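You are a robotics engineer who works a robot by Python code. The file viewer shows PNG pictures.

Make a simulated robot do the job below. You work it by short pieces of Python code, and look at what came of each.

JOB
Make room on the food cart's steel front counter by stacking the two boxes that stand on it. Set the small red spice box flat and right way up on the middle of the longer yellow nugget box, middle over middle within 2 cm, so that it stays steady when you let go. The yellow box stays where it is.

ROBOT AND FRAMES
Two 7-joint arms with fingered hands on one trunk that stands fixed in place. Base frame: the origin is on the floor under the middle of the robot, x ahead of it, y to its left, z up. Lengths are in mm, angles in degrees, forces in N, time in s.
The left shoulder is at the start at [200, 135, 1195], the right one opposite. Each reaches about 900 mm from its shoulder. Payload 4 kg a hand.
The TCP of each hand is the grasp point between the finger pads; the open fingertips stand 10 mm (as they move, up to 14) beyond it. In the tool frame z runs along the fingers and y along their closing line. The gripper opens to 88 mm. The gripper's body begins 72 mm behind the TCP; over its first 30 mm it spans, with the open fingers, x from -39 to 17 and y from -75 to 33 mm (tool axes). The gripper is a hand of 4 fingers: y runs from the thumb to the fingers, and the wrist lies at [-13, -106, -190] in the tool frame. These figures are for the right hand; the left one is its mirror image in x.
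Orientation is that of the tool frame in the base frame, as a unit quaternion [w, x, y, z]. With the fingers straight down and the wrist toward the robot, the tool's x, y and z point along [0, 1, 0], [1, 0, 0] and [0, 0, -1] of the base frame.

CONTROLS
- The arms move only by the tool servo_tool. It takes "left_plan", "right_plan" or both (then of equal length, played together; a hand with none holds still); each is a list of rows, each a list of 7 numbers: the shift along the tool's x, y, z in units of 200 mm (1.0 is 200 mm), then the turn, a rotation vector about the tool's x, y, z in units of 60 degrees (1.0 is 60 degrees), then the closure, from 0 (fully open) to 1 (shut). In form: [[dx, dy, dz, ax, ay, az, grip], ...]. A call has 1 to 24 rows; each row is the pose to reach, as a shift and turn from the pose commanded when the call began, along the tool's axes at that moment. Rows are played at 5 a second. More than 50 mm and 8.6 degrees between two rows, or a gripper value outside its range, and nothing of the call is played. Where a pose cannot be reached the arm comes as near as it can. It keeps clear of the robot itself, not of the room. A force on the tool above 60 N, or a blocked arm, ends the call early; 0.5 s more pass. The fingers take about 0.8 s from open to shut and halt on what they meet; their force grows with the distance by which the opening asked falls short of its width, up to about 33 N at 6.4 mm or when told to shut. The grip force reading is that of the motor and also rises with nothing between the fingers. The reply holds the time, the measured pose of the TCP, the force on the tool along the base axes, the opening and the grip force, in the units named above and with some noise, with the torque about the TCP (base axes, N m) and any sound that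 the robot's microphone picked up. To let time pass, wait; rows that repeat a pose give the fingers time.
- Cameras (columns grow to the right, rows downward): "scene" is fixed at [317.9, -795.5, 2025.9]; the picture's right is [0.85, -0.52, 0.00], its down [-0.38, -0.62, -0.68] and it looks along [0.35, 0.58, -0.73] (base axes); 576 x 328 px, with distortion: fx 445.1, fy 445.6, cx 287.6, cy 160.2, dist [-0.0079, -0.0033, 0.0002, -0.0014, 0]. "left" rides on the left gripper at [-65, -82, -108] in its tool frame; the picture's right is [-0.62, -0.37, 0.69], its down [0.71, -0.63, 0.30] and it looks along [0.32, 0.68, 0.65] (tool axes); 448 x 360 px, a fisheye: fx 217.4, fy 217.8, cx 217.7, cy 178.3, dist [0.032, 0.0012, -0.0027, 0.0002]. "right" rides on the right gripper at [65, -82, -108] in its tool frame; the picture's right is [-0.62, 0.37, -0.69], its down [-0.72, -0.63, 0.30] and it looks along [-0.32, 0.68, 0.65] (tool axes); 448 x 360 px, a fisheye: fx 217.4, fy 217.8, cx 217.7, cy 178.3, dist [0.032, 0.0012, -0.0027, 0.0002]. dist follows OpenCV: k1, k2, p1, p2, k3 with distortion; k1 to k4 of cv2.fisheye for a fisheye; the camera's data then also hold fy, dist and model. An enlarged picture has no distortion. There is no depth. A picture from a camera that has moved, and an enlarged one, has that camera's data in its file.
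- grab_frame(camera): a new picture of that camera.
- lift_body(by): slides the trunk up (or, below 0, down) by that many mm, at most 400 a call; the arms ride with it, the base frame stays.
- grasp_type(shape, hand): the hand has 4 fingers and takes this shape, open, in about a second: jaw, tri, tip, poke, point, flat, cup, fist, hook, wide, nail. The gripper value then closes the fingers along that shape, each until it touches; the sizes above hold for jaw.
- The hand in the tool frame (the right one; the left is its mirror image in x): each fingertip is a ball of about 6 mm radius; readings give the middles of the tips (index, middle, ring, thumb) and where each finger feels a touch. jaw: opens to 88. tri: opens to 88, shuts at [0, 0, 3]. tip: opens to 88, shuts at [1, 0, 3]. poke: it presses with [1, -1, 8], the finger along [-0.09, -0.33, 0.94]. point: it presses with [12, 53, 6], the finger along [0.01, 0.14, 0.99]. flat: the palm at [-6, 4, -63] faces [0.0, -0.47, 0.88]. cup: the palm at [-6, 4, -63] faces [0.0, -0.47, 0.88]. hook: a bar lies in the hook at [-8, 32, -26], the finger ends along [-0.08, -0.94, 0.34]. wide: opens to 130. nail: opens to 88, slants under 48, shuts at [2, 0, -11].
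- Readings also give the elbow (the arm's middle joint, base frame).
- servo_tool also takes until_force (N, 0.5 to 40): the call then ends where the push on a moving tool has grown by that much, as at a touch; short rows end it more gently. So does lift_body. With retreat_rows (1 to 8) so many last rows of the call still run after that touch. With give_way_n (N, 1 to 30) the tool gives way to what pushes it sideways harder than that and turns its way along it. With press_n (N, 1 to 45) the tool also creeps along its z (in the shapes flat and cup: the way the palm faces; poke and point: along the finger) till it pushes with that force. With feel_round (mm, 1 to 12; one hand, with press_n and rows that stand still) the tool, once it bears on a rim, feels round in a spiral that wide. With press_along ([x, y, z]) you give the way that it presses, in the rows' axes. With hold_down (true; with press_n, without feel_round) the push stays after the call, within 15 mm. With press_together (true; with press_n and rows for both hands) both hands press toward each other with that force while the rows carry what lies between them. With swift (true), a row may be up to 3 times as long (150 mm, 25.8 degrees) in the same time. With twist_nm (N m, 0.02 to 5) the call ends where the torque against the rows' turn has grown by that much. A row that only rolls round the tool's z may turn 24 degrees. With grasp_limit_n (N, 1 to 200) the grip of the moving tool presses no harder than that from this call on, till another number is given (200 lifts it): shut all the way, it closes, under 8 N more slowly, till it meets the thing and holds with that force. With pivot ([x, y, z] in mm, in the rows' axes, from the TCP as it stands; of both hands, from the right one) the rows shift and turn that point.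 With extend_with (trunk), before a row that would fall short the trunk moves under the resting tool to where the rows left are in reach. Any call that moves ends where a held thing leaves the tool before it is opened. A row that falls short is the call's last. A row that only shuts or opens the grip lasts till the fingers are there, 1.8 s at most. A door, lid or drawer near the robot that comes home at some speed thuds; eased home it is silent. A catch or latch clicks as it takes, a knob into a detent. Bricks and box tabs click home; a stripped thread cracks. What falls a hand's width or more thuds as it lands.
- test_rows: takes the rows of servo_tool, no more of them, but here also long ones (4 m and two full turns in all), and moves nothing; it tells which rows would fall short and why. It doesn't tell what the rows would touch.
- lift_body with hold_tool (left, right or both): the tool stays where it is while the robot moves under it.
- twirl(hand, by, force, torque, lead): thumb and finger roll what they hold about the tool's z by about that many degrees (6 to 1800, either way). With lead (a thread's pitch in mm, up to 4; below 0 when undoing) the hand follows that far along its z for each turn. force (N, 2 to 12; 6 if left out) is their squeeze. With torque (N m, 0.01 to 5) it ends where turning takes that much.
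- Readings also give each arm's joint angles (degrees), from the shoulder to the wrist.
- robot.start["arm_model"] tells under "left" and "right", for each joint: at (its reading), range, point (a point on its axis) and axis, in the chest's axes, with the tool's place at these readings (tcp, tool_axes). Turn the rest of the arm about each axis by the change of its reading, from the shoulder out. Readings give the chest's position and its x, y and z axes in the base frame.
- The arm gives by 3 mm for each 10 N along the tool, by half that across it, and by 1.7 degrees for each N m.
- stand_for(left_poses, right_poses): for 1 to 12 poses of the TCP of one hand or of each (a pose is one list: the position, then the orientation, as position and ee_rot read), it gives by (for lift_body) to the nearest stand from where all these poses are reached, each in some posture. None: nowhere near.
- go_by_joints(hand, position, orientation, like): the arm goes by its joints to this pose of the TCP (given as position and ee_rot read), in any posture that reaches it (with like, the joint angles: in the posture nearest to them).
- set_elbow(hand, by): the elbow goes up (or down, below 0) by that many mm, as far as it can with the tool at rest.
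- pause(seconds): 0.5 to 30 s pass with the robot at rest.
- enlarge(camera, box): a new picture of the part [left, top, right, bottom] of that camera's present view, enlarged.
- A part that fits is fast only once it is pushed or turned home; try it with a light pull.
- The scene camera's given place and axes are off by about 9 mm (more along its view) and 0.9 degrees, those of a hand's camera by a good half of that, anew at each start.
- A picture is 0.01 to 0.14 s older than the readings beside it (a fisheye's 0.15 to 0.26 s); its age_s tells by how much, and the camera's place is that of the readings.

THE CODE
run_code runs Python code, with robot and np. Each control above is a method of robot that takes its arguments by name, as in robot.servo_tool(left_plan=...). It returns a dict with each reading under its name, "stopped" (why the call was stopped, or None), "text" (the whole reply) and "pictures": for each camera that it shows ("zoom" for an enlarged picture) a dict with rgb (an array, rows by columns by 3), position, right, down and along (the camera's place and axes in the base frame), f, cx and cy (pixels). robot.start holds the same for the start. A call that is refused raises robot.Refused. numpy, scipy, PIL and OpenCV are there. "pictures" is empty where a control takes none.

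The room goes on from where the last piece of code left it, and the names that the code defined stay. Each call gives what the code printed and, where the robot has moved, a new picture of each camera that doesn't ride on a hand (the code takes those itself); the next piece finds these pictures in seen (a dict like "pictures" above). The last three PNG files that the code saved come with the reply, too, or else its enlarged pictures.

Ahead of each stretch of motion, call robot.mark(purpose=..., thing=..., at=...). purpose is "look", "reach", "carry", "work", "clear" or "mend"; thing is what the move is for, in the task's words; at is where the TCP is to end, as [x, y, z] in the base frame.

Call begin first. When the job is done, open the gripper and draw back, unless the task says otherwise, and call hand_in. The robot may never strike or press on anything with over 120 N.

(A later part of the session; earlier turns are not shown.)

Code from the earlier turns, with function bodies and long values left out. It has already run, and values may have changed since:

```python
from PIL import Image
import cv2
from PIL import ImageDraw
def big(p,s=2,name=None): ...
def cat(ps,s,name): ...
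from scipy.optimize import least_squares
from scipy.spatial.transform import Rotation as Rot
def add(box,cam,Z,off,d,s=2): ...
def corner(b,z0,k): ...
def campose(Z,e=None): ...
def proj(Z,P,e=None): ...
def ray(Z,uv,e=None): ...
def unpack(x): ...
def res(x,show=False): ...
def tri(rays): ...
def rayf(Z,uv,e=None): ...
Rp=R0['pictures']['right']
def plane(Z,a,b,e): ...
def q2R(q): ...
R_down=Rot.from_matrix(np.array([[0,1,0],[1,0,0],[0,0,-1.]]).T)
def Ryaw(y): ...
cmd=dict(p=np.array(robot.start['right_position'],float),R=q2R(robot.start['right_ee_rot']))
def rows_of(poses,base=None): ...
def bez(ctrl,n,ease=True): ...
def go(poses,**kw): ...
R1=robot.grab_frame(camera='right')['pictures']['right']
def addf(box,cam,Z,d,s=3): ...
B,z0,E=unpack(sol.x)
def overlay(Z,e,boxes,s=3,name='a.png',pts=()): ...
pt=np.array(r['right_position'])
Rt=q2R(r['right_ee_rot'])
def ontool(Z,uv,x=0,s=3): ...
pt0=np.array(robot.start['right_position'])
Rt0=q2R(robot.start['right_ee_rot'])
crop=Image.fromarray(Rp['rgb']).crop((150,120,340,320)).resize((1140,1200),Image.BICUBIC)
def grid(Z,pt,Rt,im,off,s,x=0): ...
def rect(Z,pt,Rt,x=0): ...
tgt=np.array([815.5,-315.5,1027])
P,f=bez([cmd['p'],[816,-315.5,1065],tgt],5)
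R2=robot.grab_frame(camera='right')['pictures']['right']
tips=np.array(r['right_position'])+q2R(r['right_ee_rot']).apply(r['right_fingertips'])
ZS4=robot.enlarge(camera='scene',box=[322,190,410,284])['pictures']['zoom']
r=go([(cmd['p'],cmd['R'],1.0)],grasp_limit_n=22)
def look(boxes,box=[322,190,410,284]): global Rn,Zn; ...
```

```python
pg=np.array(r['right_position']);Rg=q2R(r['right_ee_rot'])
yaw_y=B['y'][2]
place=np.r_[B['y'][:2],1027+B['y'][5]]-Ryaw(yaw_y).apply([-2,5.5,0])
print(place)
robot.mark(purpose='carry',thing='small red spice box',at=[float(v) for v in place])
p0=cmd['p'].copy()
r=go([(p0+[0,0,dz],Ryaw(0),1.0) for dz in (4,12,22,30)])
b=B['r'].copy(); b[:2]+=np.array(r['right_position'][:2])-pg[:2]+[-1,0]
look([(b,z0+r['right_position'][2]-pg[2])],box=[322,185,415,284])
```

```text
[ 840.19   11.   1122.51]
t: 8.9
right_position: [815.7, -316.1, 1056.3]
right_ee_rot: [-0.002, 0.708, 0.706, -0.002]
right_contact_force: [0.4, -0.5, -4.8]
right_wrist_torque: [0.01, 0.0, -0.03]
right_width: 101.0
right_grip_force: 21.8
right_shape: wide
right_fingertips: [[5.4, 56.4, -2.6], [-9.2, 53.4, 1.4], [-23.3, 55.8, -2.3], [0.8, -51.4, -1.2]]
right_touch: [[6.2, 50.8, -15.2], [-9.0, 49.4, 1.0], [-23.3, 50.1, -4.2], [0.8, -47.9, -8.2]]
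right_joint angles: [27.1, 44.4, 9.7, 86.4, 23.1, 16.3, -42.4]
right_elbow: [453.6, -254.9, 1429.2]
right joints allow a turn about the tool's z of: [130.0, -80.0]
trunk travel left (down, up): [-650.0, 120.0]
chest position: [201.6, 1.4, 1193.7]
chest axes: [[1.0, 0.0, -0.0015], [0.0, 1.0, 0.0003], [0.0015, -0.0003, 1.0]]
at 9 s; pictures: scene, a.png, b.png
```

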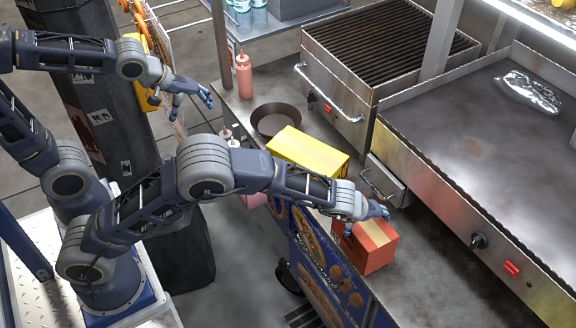

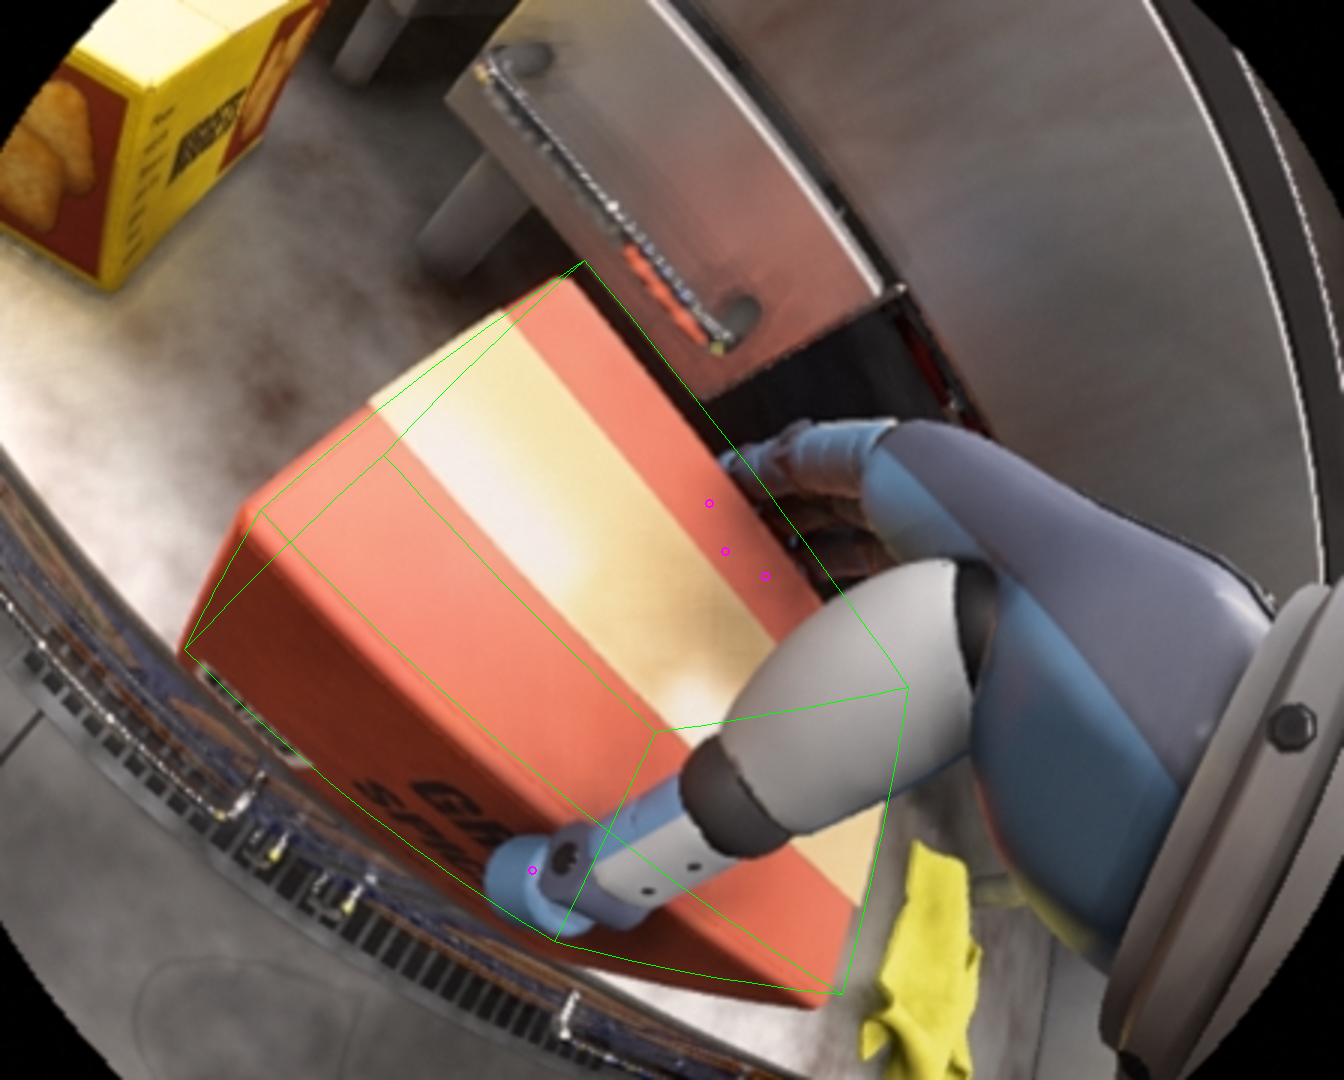

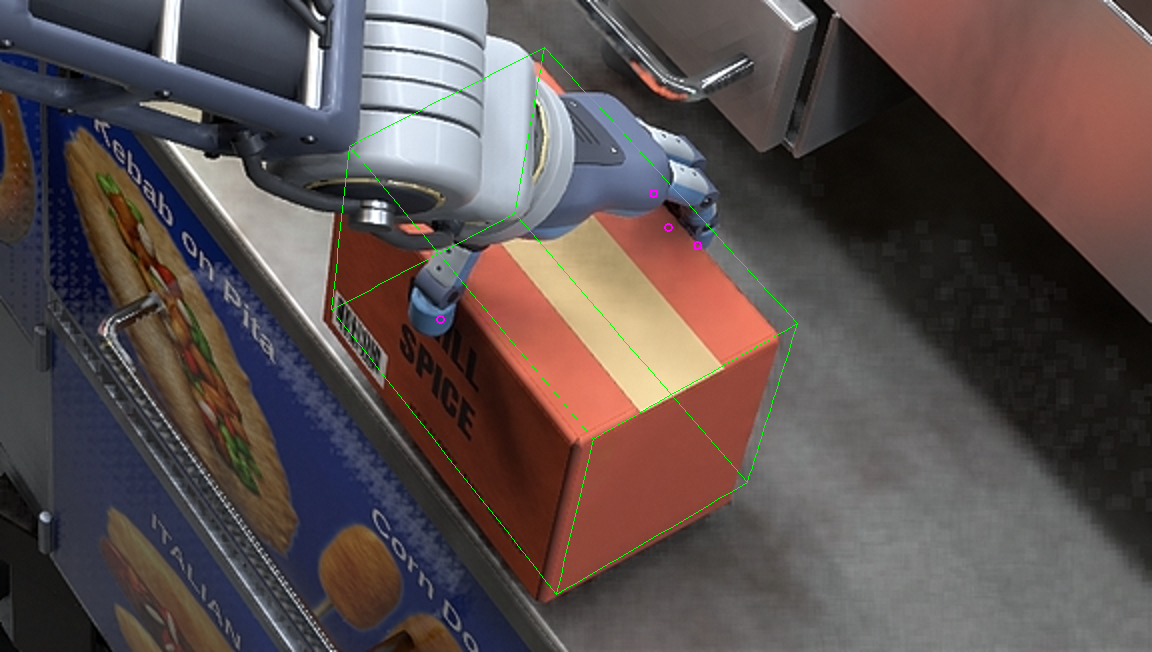

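```python
W_,L_,H_=B['r'][3:6]
def lc(k): return np.array([(-.5 if k[1]=='N' else .5)*W_,(.5 if k[2]=='L' else -.5)*L_,(.5 if k[0]=='T' else -.5)*H_])
def fitbox(views,c0,yaw0=0):
    rays=[(k,rayf(Z,((u+.5)/s-.5,(v+.5)/s-.5),e)) for Z,e,s,d in views for k,(u,v) in d.items()]
    def f(x):
        R=Rot.from_euler('xyz',x[3:],degrees=True);o=[]
        for k,(p,d) in rays:
            P=x[:3]+R.apply(lc(k));o+=list((P-p)-((P-p)@d)*d)
        return np.array(o)
    s=least_squares(f,np.r_[c0,0,0,yaw0]);print('fit',s.x,'rms',np.sqrt(np.mean(s.fun**2)));return s.x
xb=fitbox([(Zn,E['s'],2,dict(TFR=(780,336),TNR=(575,444),BNR=(541,604),BFR=(733,499),BNL=(322,319))),(Rn,E['r'],3,dict(TFL=(568,273),TNL=(243,508),BNL=(177,655),TNR=(818,1012)))],[820,-318,1015])
ph=np.array(r['right_position']);Rh=q2R(r['right_ee_rot'])
c_t=Rh.inv().apply(xb[:3]-ph);Rb_t=Rh.inv()*Rot.from_euler('xyz',xb[3:],degrees=True)
print(c_t)
Rplace=Rot.from_euler('z',yaw_y,degrees=True)*Rb_t.inv()
print((Rplace*R_down.inv()).as_euler('xyz',degrees=True))
ytop=z0+B['y'][5]
pplace=np.r_[B['y'][:2],ytop+H_/2]-Rplace.apply(c_t);print(pplace,ytop)
R_lift=Rn
```

```text
fit [ 816.59 -317.4  1015.17   -0.82    0.78   -1.69] rms 0.5537417940745167
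[-1.3   1.13 41.13]
[ 0.79 -0.47 23.54]
[ 844.4    11.28 1130.35] 1031.105786442999
at 9 s; pictures: none, as the robot has not moved
```

```python
from scipy.spatial.transform import Slerp
hover=pplace+[0,0,16]
P,f=bez([cmd['p'],[812,-315,1185],[815,-280,1190],[838,-40,1175],[844,11,1185],hover],17)
sl=Slerp([0,1],Rot.concatenate([cmd['R'],Rplace]))
w=np.clip((f-0.15)/0.8,0,1);w=w*w*(3-2*w)
poses=[(p,sl(a),1.0) for p,a in zip(P,w)]
ok=True
for p,R,g in poses:
    C=np.array([p+R.apply(c_t+Rb_t.apply(lc(a+b+c))) for a in 'TB' for b in 'NF' for c in 'LR'])
    print(p.round(0),'bottom-ytop %.0f maxy %.0f maxx %.0f'%(C[:,2].min()-ytop,C[:,1].max(),C[:,0].max()))
    if C[:,1].max()>-135 and C[:,2].min()-ytop<14: ok=False
t=robot.test_rows(right_plan=rows_of(poses))['text'];print(t,ok)
if ok and t.startswith('every row is in reach'):
    robot.mark(purpose='carry',thing='small red spice box',at=[float(v) for v in pplace])
    r=go(poses)
    ph=np.array(r['right_position']);Rh=q2R(r['right_ee_rot']);c=ph+Rh.apply(c_t)
    look([(np.r_[c[:2],(Rh*Rb_t).as_euler('xyz',degrees=True)[2],W_,L_,H_],c[2]-H_/2),(B['y'],z0)],box=[255,95,365,205])
    ZLn=robot.enlarge(camera='left',box=[215,60,325,190])['pictures']['zoom']
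    overlay(ZLn,E['l'],[(np.r_[c[:2],(Rh*Rb_t).as_euler('xyz',degrees=True)[2],W_,L_,H_],c[2]-H_/2),(B['y'],z0)],s=2,name='c.png')
```

```text
[ 815. -315. 1066.] bottom-ytop -66 maxy -236 maxx 868
[ 815. -315. 1080.] bottom-ytop -52 maxy -236 maxx 867
[ 815. -313. 1099.] bottom-ytop -33 maxy -233 maxx 867
[ 815. -306. 1121.] bottom-ytop -11 maxy -227 maxx 867
[ 815. -291. 1144.] bottom-ytop 12 maxy -212 maxx 867
[ 817. -266. 1160.] bottom-ytop 29 maxy -187 maxx 868
[ 820. -234. 1170.] bottom-ytop 39 maxy -154 maxx 874
[ 823. -200. 1175.] bottom-ytop 44 maxy -117 maxx 882
[ 826. -166. 1178.] bottom-ytop 47 maxy -80 maxx 889
[ 830. -131. 1179.] bottom-ytop 48 maxy -44 maxx 897
[ 833.  -98. 1178.] bottom-ytop 48 maxy -9 maxx 904
[ 836.  -68. 1177.] bottom-ytop 46 maxy 22 maxx 909
[ 839.  -41. 1174.] bottom-ytop 44 maxy 50 maxx 914
[ 841.  -18. 1171.] bottom-ytop 40 maxy 73 maxx 917
[ 843.    0. 1165.] bottom-ytop 34 maxy 91 maxx 919
[ 844.   10. 1155.] bottom-ytop 25 maxy 101 maxx 920
[ 844.   11. 1146.] bottom-ytop 16 maxy 102 maxx 921
every row is in reach
right fingertips at the last pose, as now bent (base frame): [[894.0, 38.0, 1150.0], [898.0, 24.0, 1146.0], [904.0, 11.0, 1150.0], [797.0, -9.0, 1148.0]] True
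t: 13.3
right_position: [845.3, 11.3, 1145.2]
right_ee_rot: [-0.004, 0.55, 0.835, 0.005]
right_contact_force: [0.8, 0.0, -5.9]
right_wrist_torque: [-0.01, -0.02, -0.01]
right_width: 99.1
right_grip_force: 22.2
right_shape: wide
right_fingertips: [[4.8, 55.2, -1.3], [-8.6, 54.2, 1.6], [-23.5, 54.8, -2.2], [0.0, -51.5, 0.4]]
right_touch: [[6.5, 50.9, -11.9], [-8.6, 50.8, 2.8], [-23.2, 50.4, -5.1], [1.6, -47.1, -11.0]]
right_joint angles: [-6.0, 39.5, 5.5, 77.7, 12.3, 27.2, -23.2]
right_elbow: [454.9, -103.2, 1448.9]
right joints allow a turn about the tool's z of: [20.0, -70.0]
trunk travel left (down, up): [-650.0, 120.0]
chest position: [201.7, -0.1, 1193.2]
chest axes: [[1.0, 0.0, -0.0015], [0.0, 1.0, -0.0001], [0.0015, 0.0001, 1.0]]
at 13 s; pictures: scene, a.png, b.png, c.png
```

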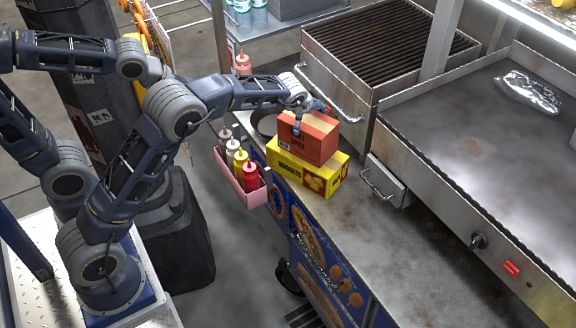

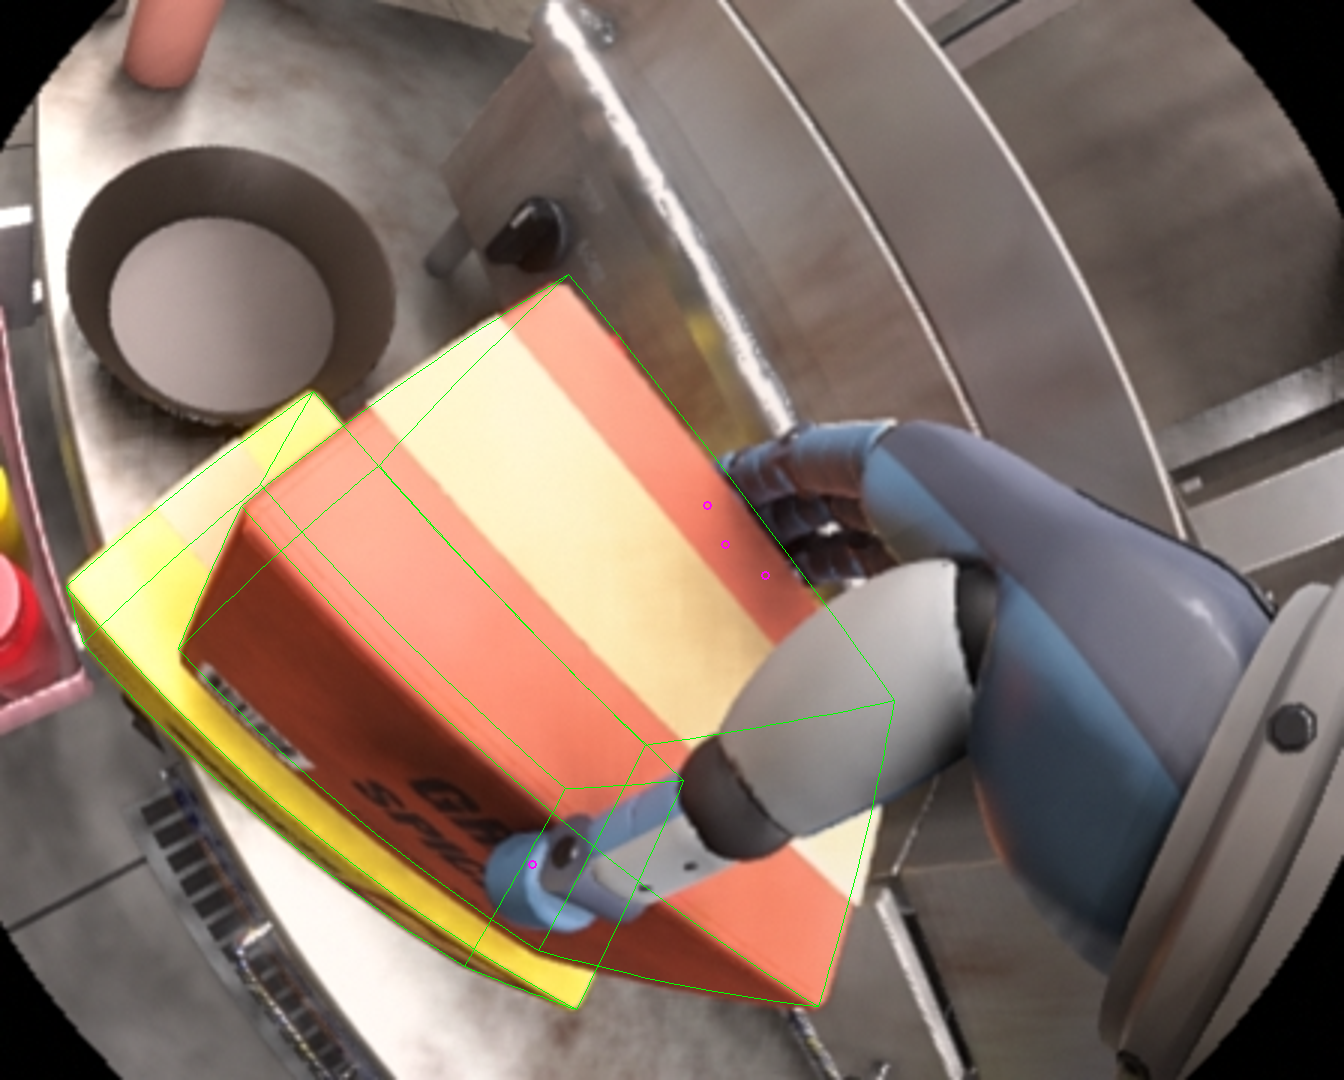

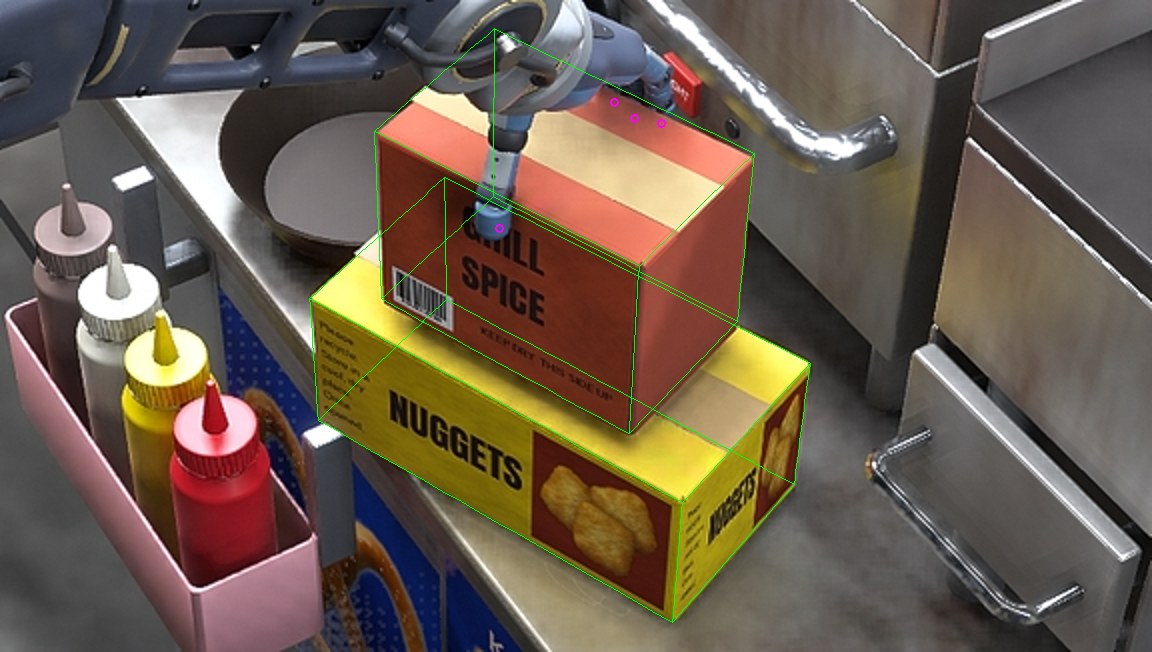

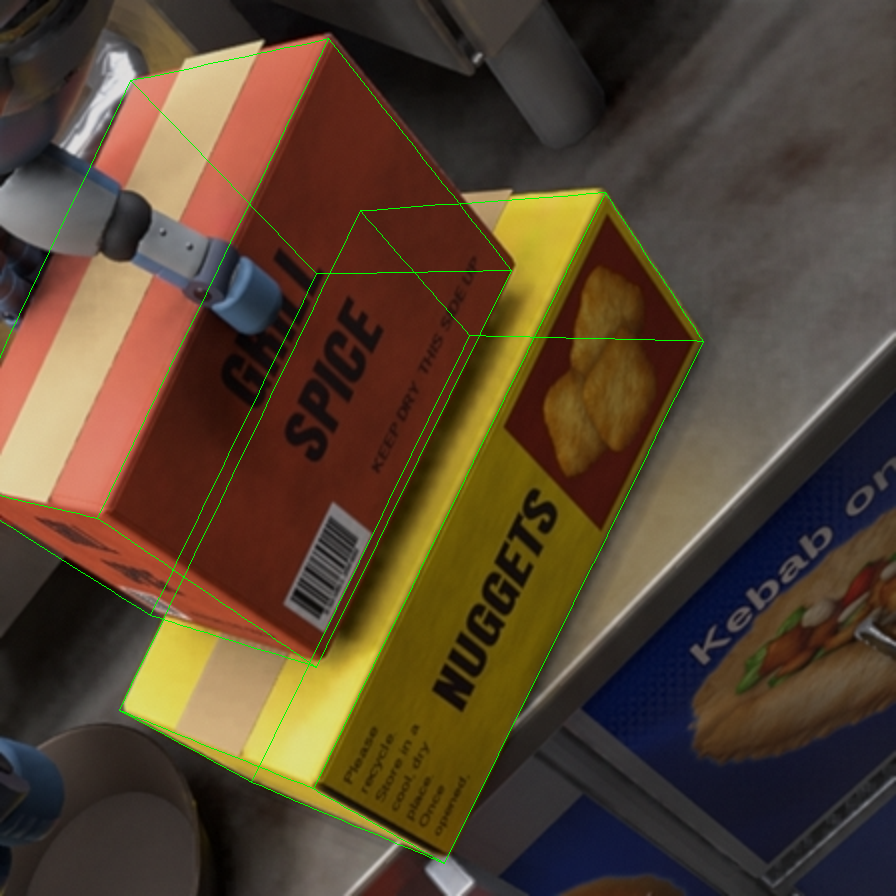

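```python
p0=cmd['p'].copy();Rc=cmd['R']
r=go([(p0+[0,0,-dz],Rc,1.0) for dz in (5,10,13,15,17,19)],until_force=3.5)
print(r['stopped'])
ph=np.array(r['right_position']);Rh=q2R(r['right_ee_rot']);c=ph+Rh.apply(c_t);print(c,c[2]-H_/2-ytop)
look([(np.r_[B['y'][:3],W_,L_,H_],ytop)],box=[255,95,365,205])
```

```text
t: 14.7
right_position: [844.7, 9.6, 1136.2]
right_ee_rot: [-0.004, 0.55, 0.835, 0.005]
right_contact_force: [0.0, 0.2, -4.1]
right_wrist_torque: [0.04, -0.02, 0.01]
right_width: 98.1
right_grip_force: 22.1
right_shape: wide
right_fingertips: [[4.8, 55.2, -1.3], [-9.1, 53.2, 2.0], [-22.9, 52.5, -2.3], [0.0, -51.5, 0.4]]
right_touch: [[6.3, 51.2, -13.1], [-9.2, 48.9, 1.3], [-22.9, 50.0, -4.9], [0.7, -47.9, -11.0]]
right_joint angles: [-5.4, 40.0, 6.1, 78.7, 12.5, 25.8, -23.8]
right_elbow: [459.6, -106.9, 1448.1]
right joints allow a turn about the tool's z of: [20.0, -70.0]
trunk travel left (down, up): [-650.0, 120.0]
chest position: [201.7, -0.2, 1193.2]
chest axes: [[1.0, 0.0, -0.0015], [0.0, 1.0, 0.0], [0.0015, 0.0, 1.0]]
stopped in row 4 (right hand): the force on the tool changed by as much as was asked; the commanded pose now lies on the row's line, as far along as the tool got
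stopped in row 4 (right hand): the force on the tool changed by as much as was asked; the commanded pose now lies on the row's line, as far along as the tool got
[ 846.2     9.38 1095.06] 5.847415261916922
at 15 s; pictures: scene, a.png, b.png
```

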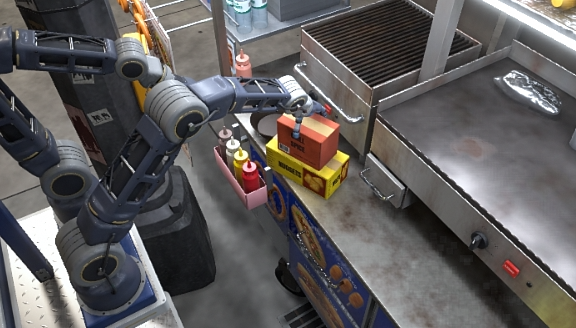

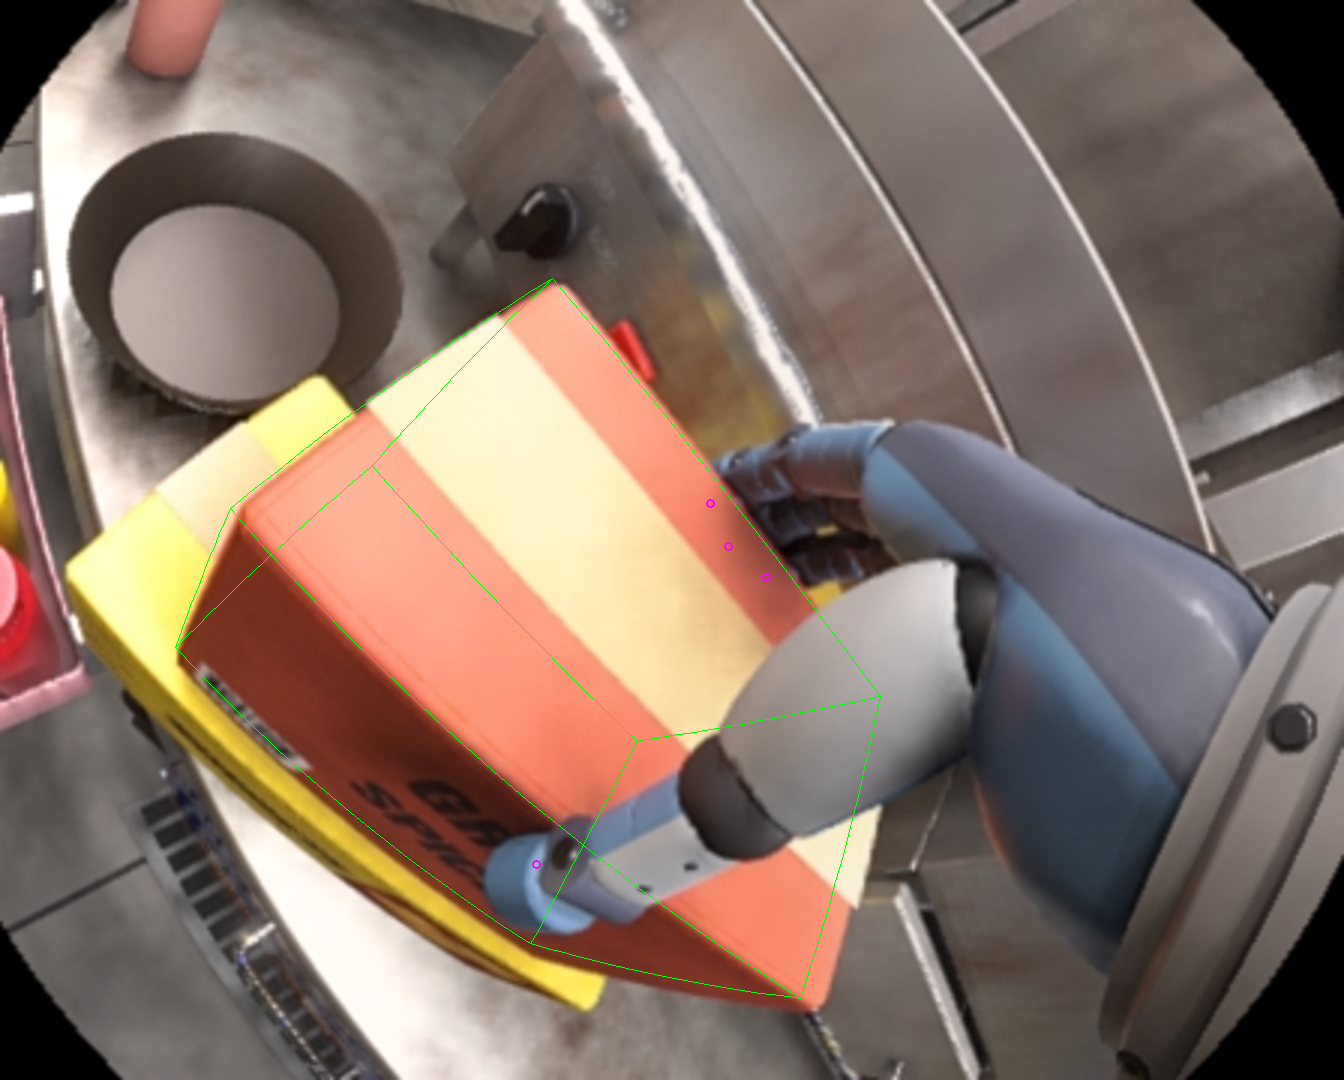

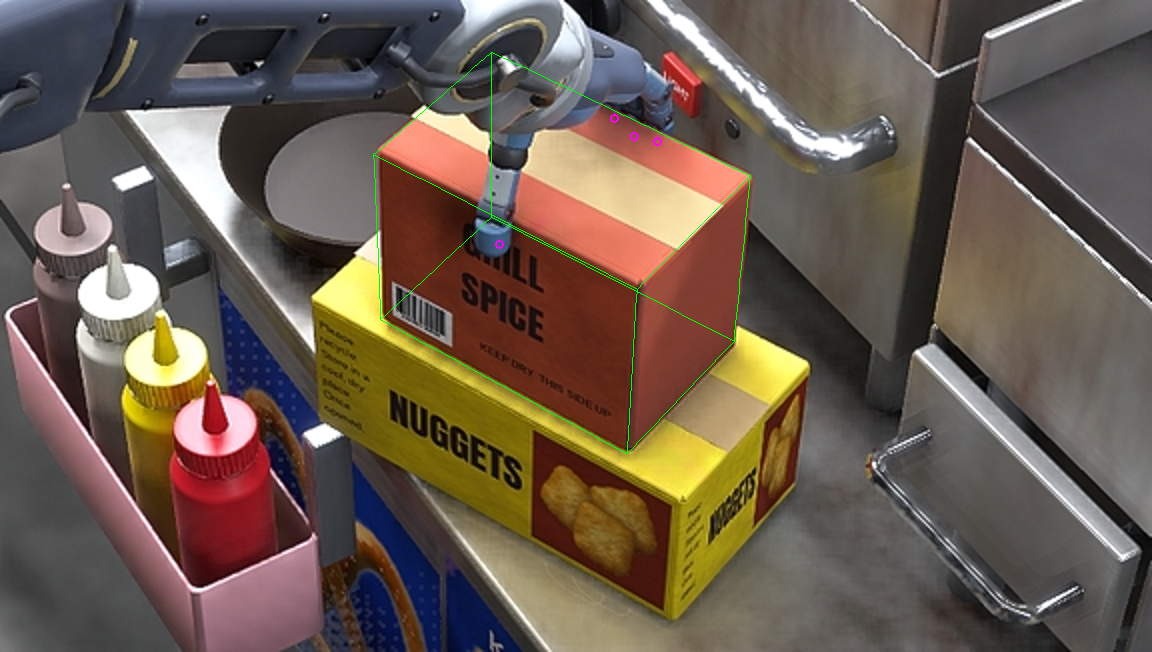

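```python
p0=cmd['p'].copy();Rc=cmd['R']
r=go([(p0+[0,0,-dz],Rc,1.0) for dz in (1.5,3)])
look([(np.r_[B['y'][:3],W_,L_,H_],ytop)],box=[255,95,365,205])
ZLn=robot.enlarge(camera='left',box=[215,60,325,190])['pictures']['zoom'];big(ZLn,2,'c.png')
```

```text
t: 15.1
right_position: [845.1, 9.9, 1135.9]
right_ee_rot: [-0.003, 0.55, 0.835, 0.006]
right_contact_force: [-1.2, -0.1, -0.1]
right_wrist_torque: [0.04, -0.02, 0.03]
right_width: 98.3
right_grip_force: 21.9
right_shape: wide
right_fingertips: [[4.8, 55.2, -1.3], [-9.1, 53.2, 2.0], [-22.9, 52.5, -2.3], [0.3, -52.9, 0.0]]
right_touch: [[6.3, 51.9, -12.5], [-9.4, 50.2, 1.6], [-23.5, 49.8, -4.5], [0.7, -47.9, -11.9]]
right_joint angles: [-5.5, 40.1, 6.0, 78.6, 12.5, 25.7, -23.8]
right_elbow: [459.6, -106.9, 1448.1]
right joints allow a turn about the tool's z of: [20.0, -70.0]
trunk travel left (down, up): [-650.0, 120.0]
chest position: [201.5, -0.2, 1193.3]
chest axes: [[1.0, 0.0, -0.0013], [0.0, 1.0, 0.0], [0.0013, 0.0, 1.0]]
at 15 s; pictures: scene, a.png, b.png, c.png
```

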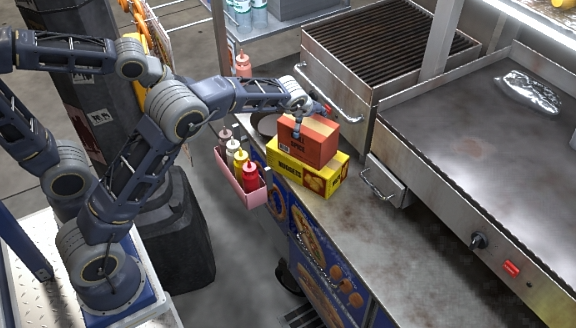

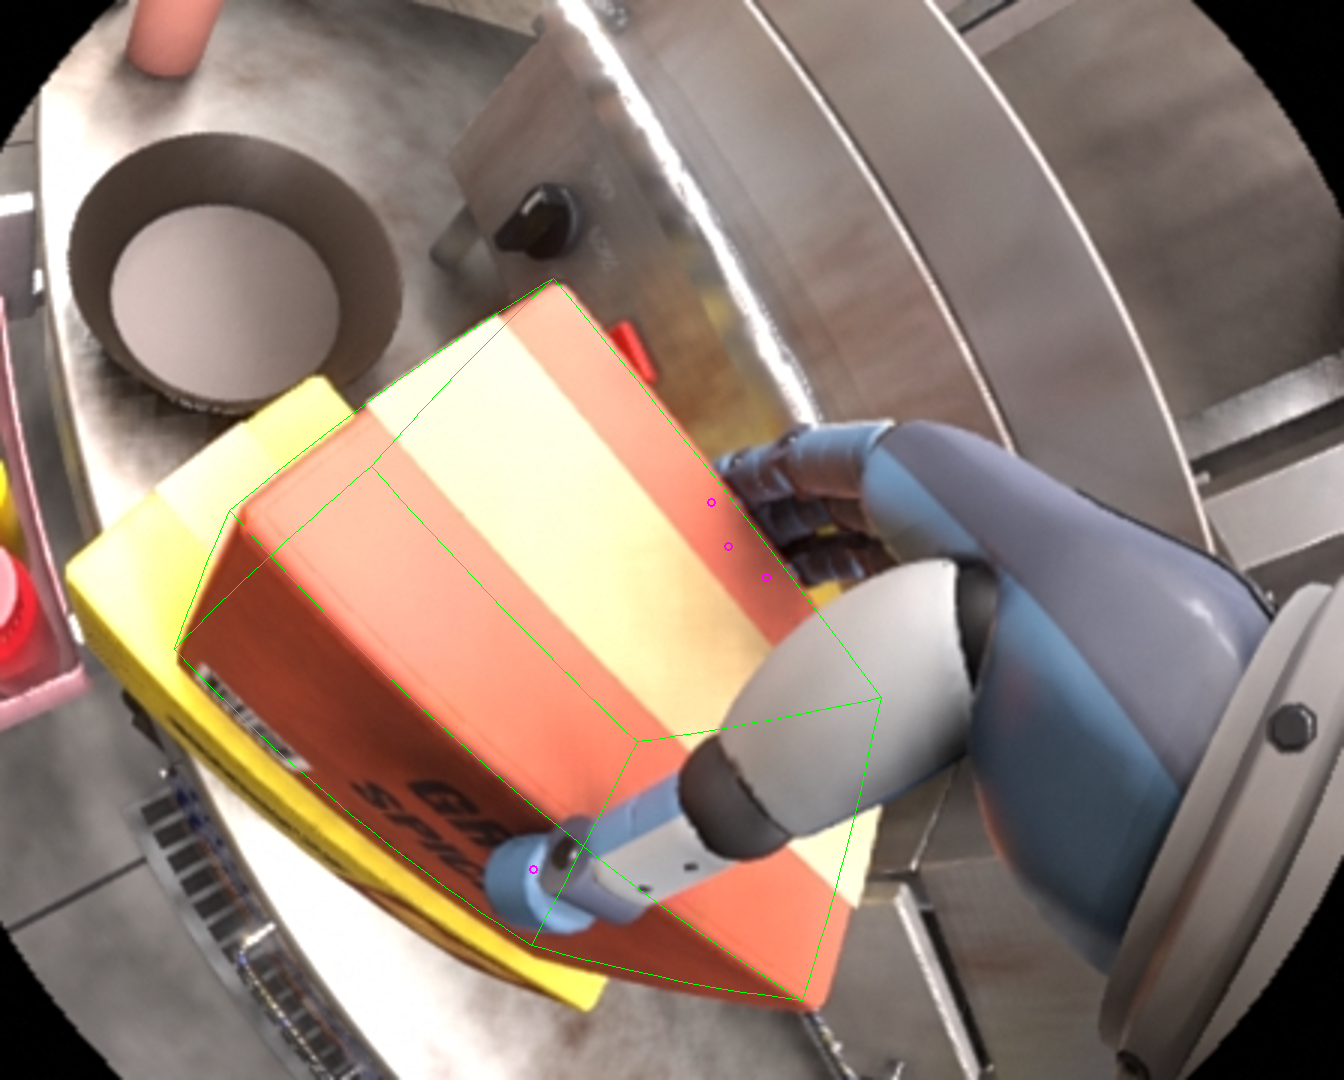

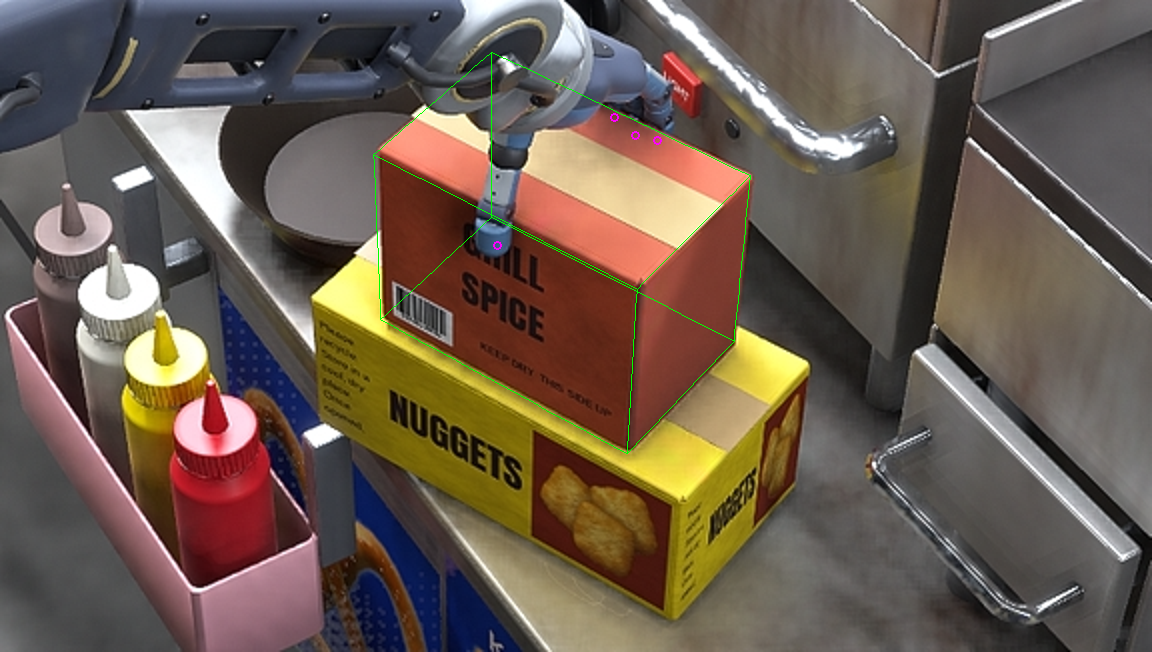

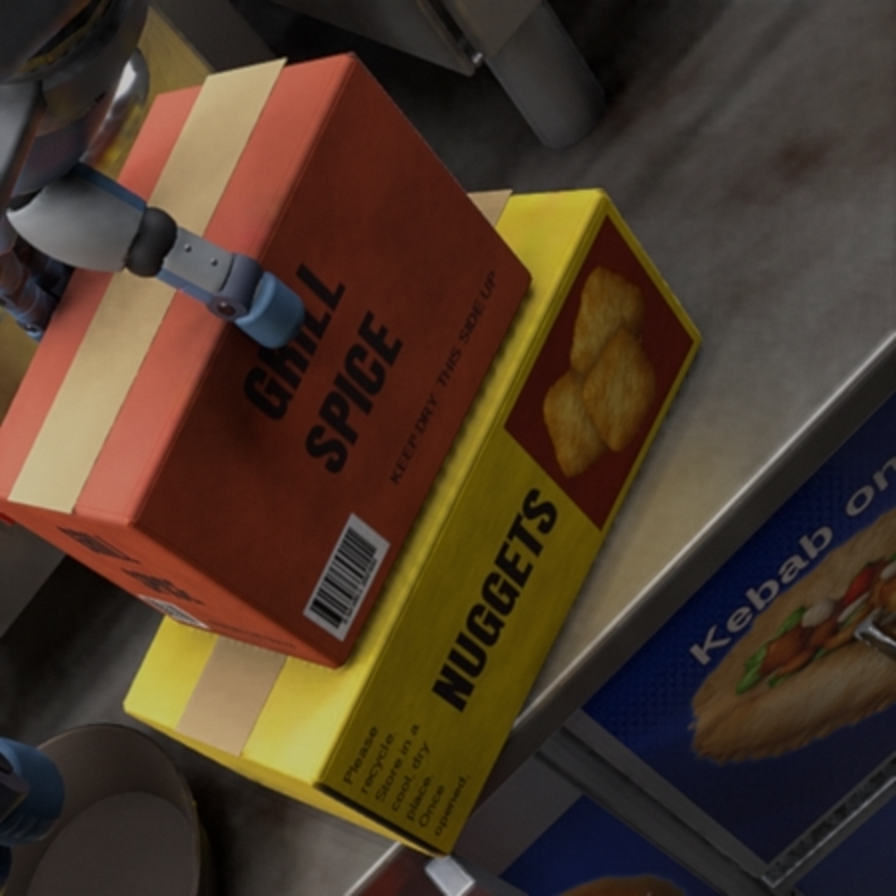

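```python
end=np.array([690,-150,1255.])
robot.mark(purpose='clear',thing='small red spice box',at=[float(v) for v in end])
r=go([(cmd['p'],cmd['R'],0.0)])
if not r.get('right_touch') or all(t is None for t in r['right_touch']):
    p0=cmd['p'].copy()
    P,f=bez([p0,p0+[0,0,85],p0+[-10,-10,115],end],11)
    sl=Slerp([0,1],Rot.concatenate([cmd['R'],Ryaw(10)]))
    w=np.clip((f-0.25)/0.75,0,1);w=w*w*(3-2*w)
    poses=[(p,sl(a),0.0) for p,a in zip(P,w)]
    print(P.round(0))
    t=robot.test_rows(right_plan=rows_of(poses))['text'];print(t)
    if t.startswith('every row is in reach') and r['right_width']>120: r=go(poses)
Zn=robot.enlarge(camera='scene',box=[255,95,365,205])['pictures']['zoom'];big(Zn,2,'a.png')
ZLn=robot.enlarge(camera='left',box=[205,60,325,190])['pictures']['zoom'];big(ZLn,2,'b.png')
Rn=robot.grab_frame(camera='right')['pictures']['right'];big(Rn,3,'c.png')
```

```text
t: 16.7
right_position: [844.8, 9.7, 1136.0]
right_ee_rot: [-0.004, 0.55, 0.835, 0.005]
right_contact_force: [-0.6, 0.2, -0.3]
right_mean force: [-0.33, -0.15, -0.89]
right_wrist_torque: [0.0, 0.01, 0.03]
right_width: 129.8
right_grip_force: 0.0
right_shape: wide
right_fingertips: [[4.5, 70.1, -12.6], [-8.9, 71.5, -11.0], [-22.9, 71.6, -13.8], [-0.5, -70.8, -12.9]]
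right_joint angles: [-5.5, 40.1, 6.0, 78.6, 12.4, 25.8, -23.7]
right_elbow: [459.6, -106.9, 1448.1]
right joints allow a turn about the tool's z of: [20.0, -70.0]
trunk travel left (down, up): [-650.0, 120.0]
chest position: [201.6, -0.1, 1193.3]
chest axes: [[1.0, 0.0, -0.0014], [0.0, 1.0, 0.0], [0.0014, 0.0, 1.0]]
[[ 845.   10. 1144.]
 [ 844.    9. 1164.]
 [ 840.    5. 1191.]
 [ 827.   -9. 1218.]
 [ 805.  -32. 1235.]
 [ 779.  -58. 1244.]
 [ 753.  -84. 1249.]
 [ 730. -108. 1252.]
 [ 711. -128. 1254.]
 [ 698. -142. 1255.]
 [ 690. -150. 1255.]]
every row is in reach
right fingertips at the last pose, as now bent (base frame): [[759.0, -133.0, 1267.0], [762.0, -146.0, 1266.0], [765.0, -160.0, 1270.0], [621.0, -163.0, 1267.0]]
t: 19.4
right_position: [690.4, -149.0, 1255.4]
right_ee_rot: [0.0, 0.64, 0.768, 0.004]
right_contact_force: [-0.1, 0.1, -0.6]
right_wrist_torque: [0.01, -0.01, 0.0]
right_width: 129.8
right_grip_force: 0.0
right_shape: wide
right_fingertips: [[4.5, 70.1, -12.6], [-8.9, 71.5, -11.0], [-23.1, 70.9, -15.0], [-0.5, -70.8, -12.9]]
right_joint angles: [9.8, 7.6, 3.1, 107.6, 20.7, 30.4, -32.0]
right_elbow: [285.3, -146.5, 1546.7]
right joints allow a turn about the tool's z of: [10.0, -130.0]
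trunk travel left (down, up): [-650.0, 120.0]
chest position: [201.3, -0.3, 1193.3]
chest axes: [[1.0, 0.0, -0.0011], [0.0, 1.0, 0.0001], [0.0011, -0.0001, 1.0]]
at 19 s; pictures: scene, a.png, b.png, c.png
```

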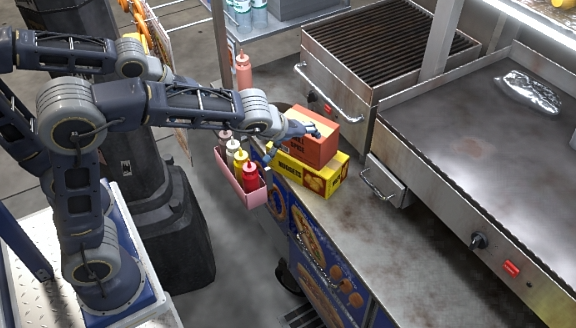

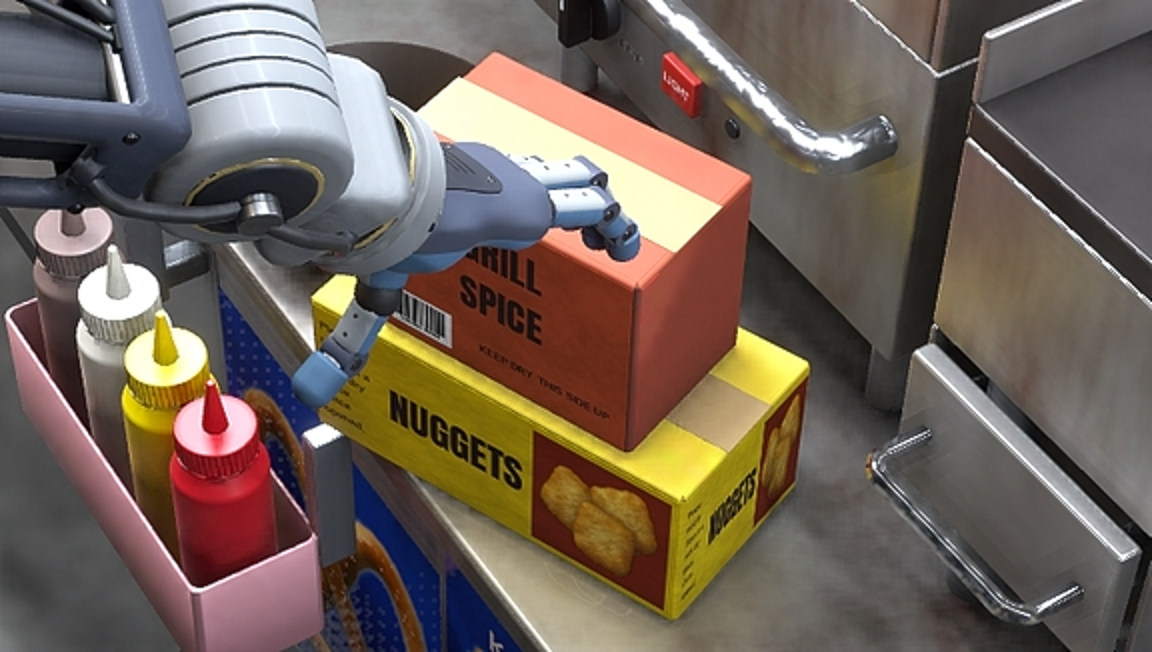

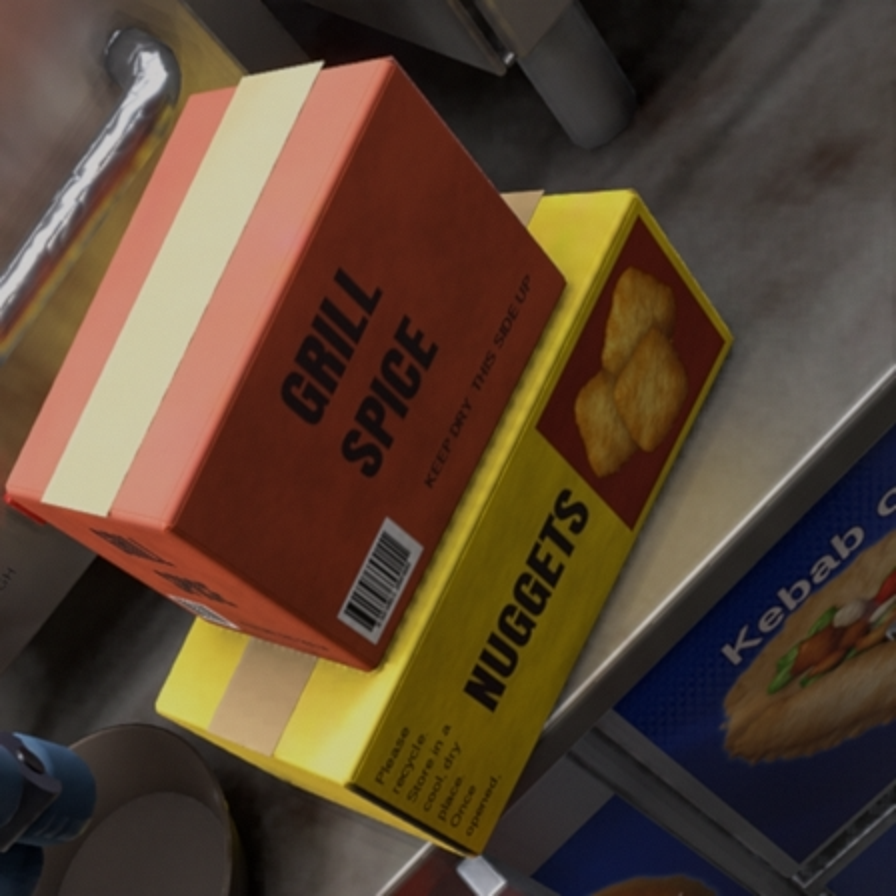

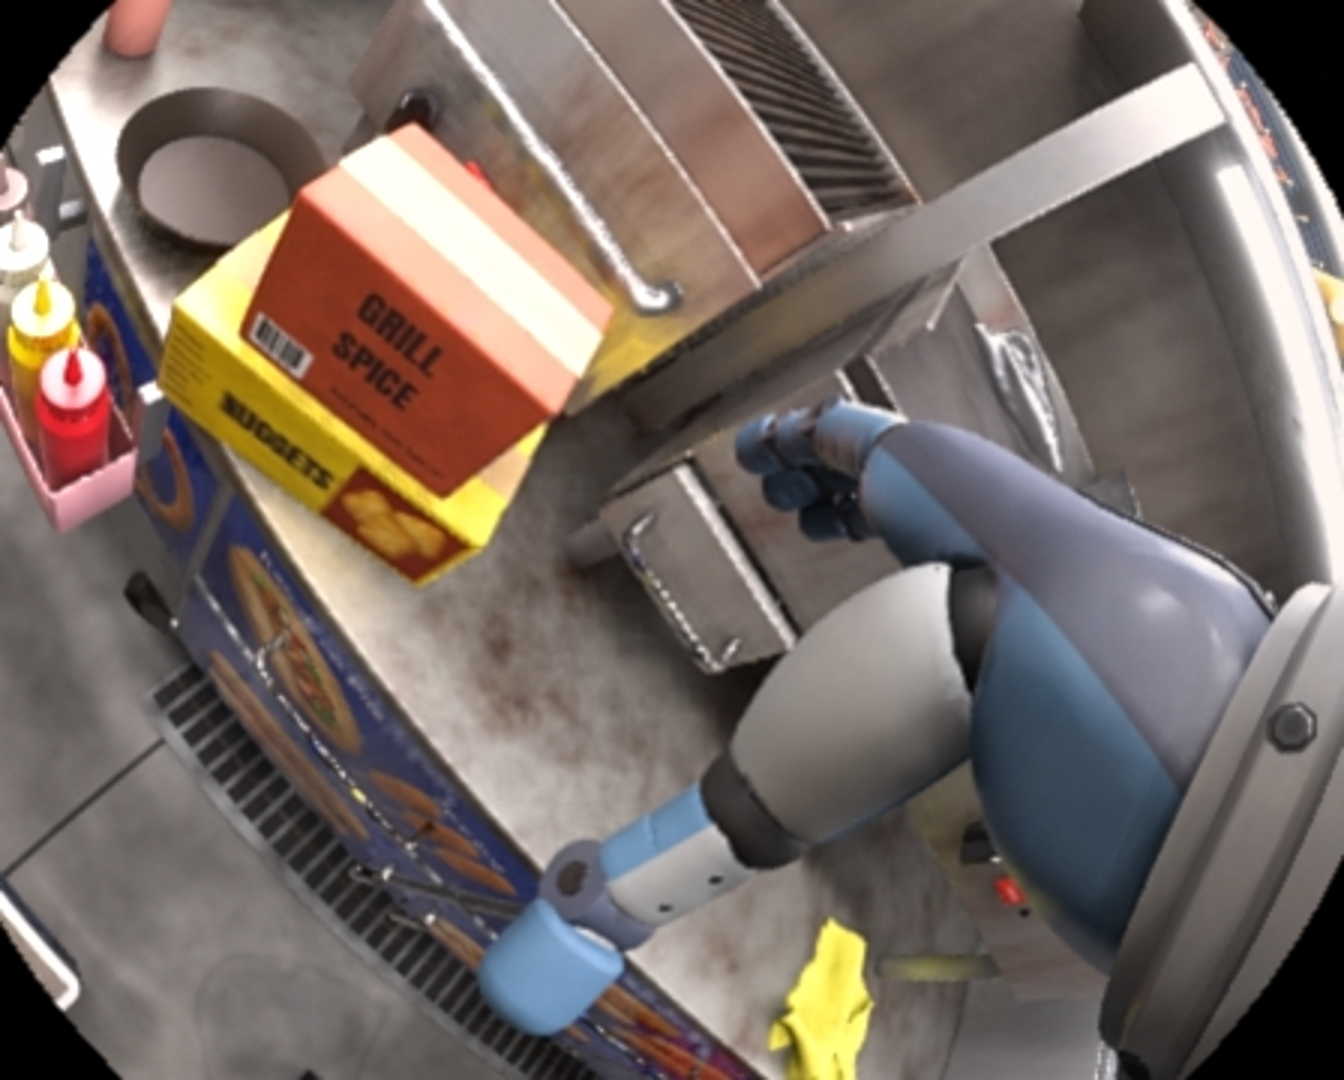

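```python
xr=fitbox([(Zn,E['s'],2,dict(TFL=(496,51),TFR=(753,176),TNR=(638,288),BNR=(627,453),BFR=(736,343))),
 (ZLn,E['l'],2,dict(TNR=(393,55),TFR=(190,96),TFL=(5,490),TNL=(170,528),BNL=(377,671),BNR=(568,284))),
 (Rn,E['r'],3,dict(TFL=(414,121),TNL=(298,190),TFR=(615,311),TNR=(556,414),BNR=(444,498),BNL=(238,334)))],[846,11,1090],22)
keep=(W_,L_,H_);W_,L_,H_=B['y'][3:6]
xy=fitbox([(Zn,E['s'],2,dict(TNL=(311,298),TFR=(810,364),TNR=(682,501),BNR=(673,620),BFR=(796,484))),
 (ZLn,E['l'],2,dict(TNR=(635,190),TFL=(155,708),TNL=(352,787),BNL=(474,858),BNR=(735,341))),
 (Rn,E['r'],3,dict(TNL=(173,303),TNR=(481,546),BNR=(420,587)))],[846,11,985],22)
W_,L_,H_=keep
print('offset',xr[:2]-xy[:2],'gap',xr[2]-H_/2-(xy[2]+B['y'][5]/2),'yellow moved',xy[:2]-B['y'][:2])
```

```text
fit [ 844.15    7.39 1092.82    0.     -0.2    21.82] rms 0.7196299046987118
fit [846.19  10.63 983.5   -0.4   -0.51  21.79] rms 0.8925445899345986
offset [-2.05 -3.24] gap 3.4603877668280347 yellow moved [ 0.16 -0.58]
at 19 s; pictures: none, as the robot has not moved
```

Request:
hand_in()

```text
Handed in.
```

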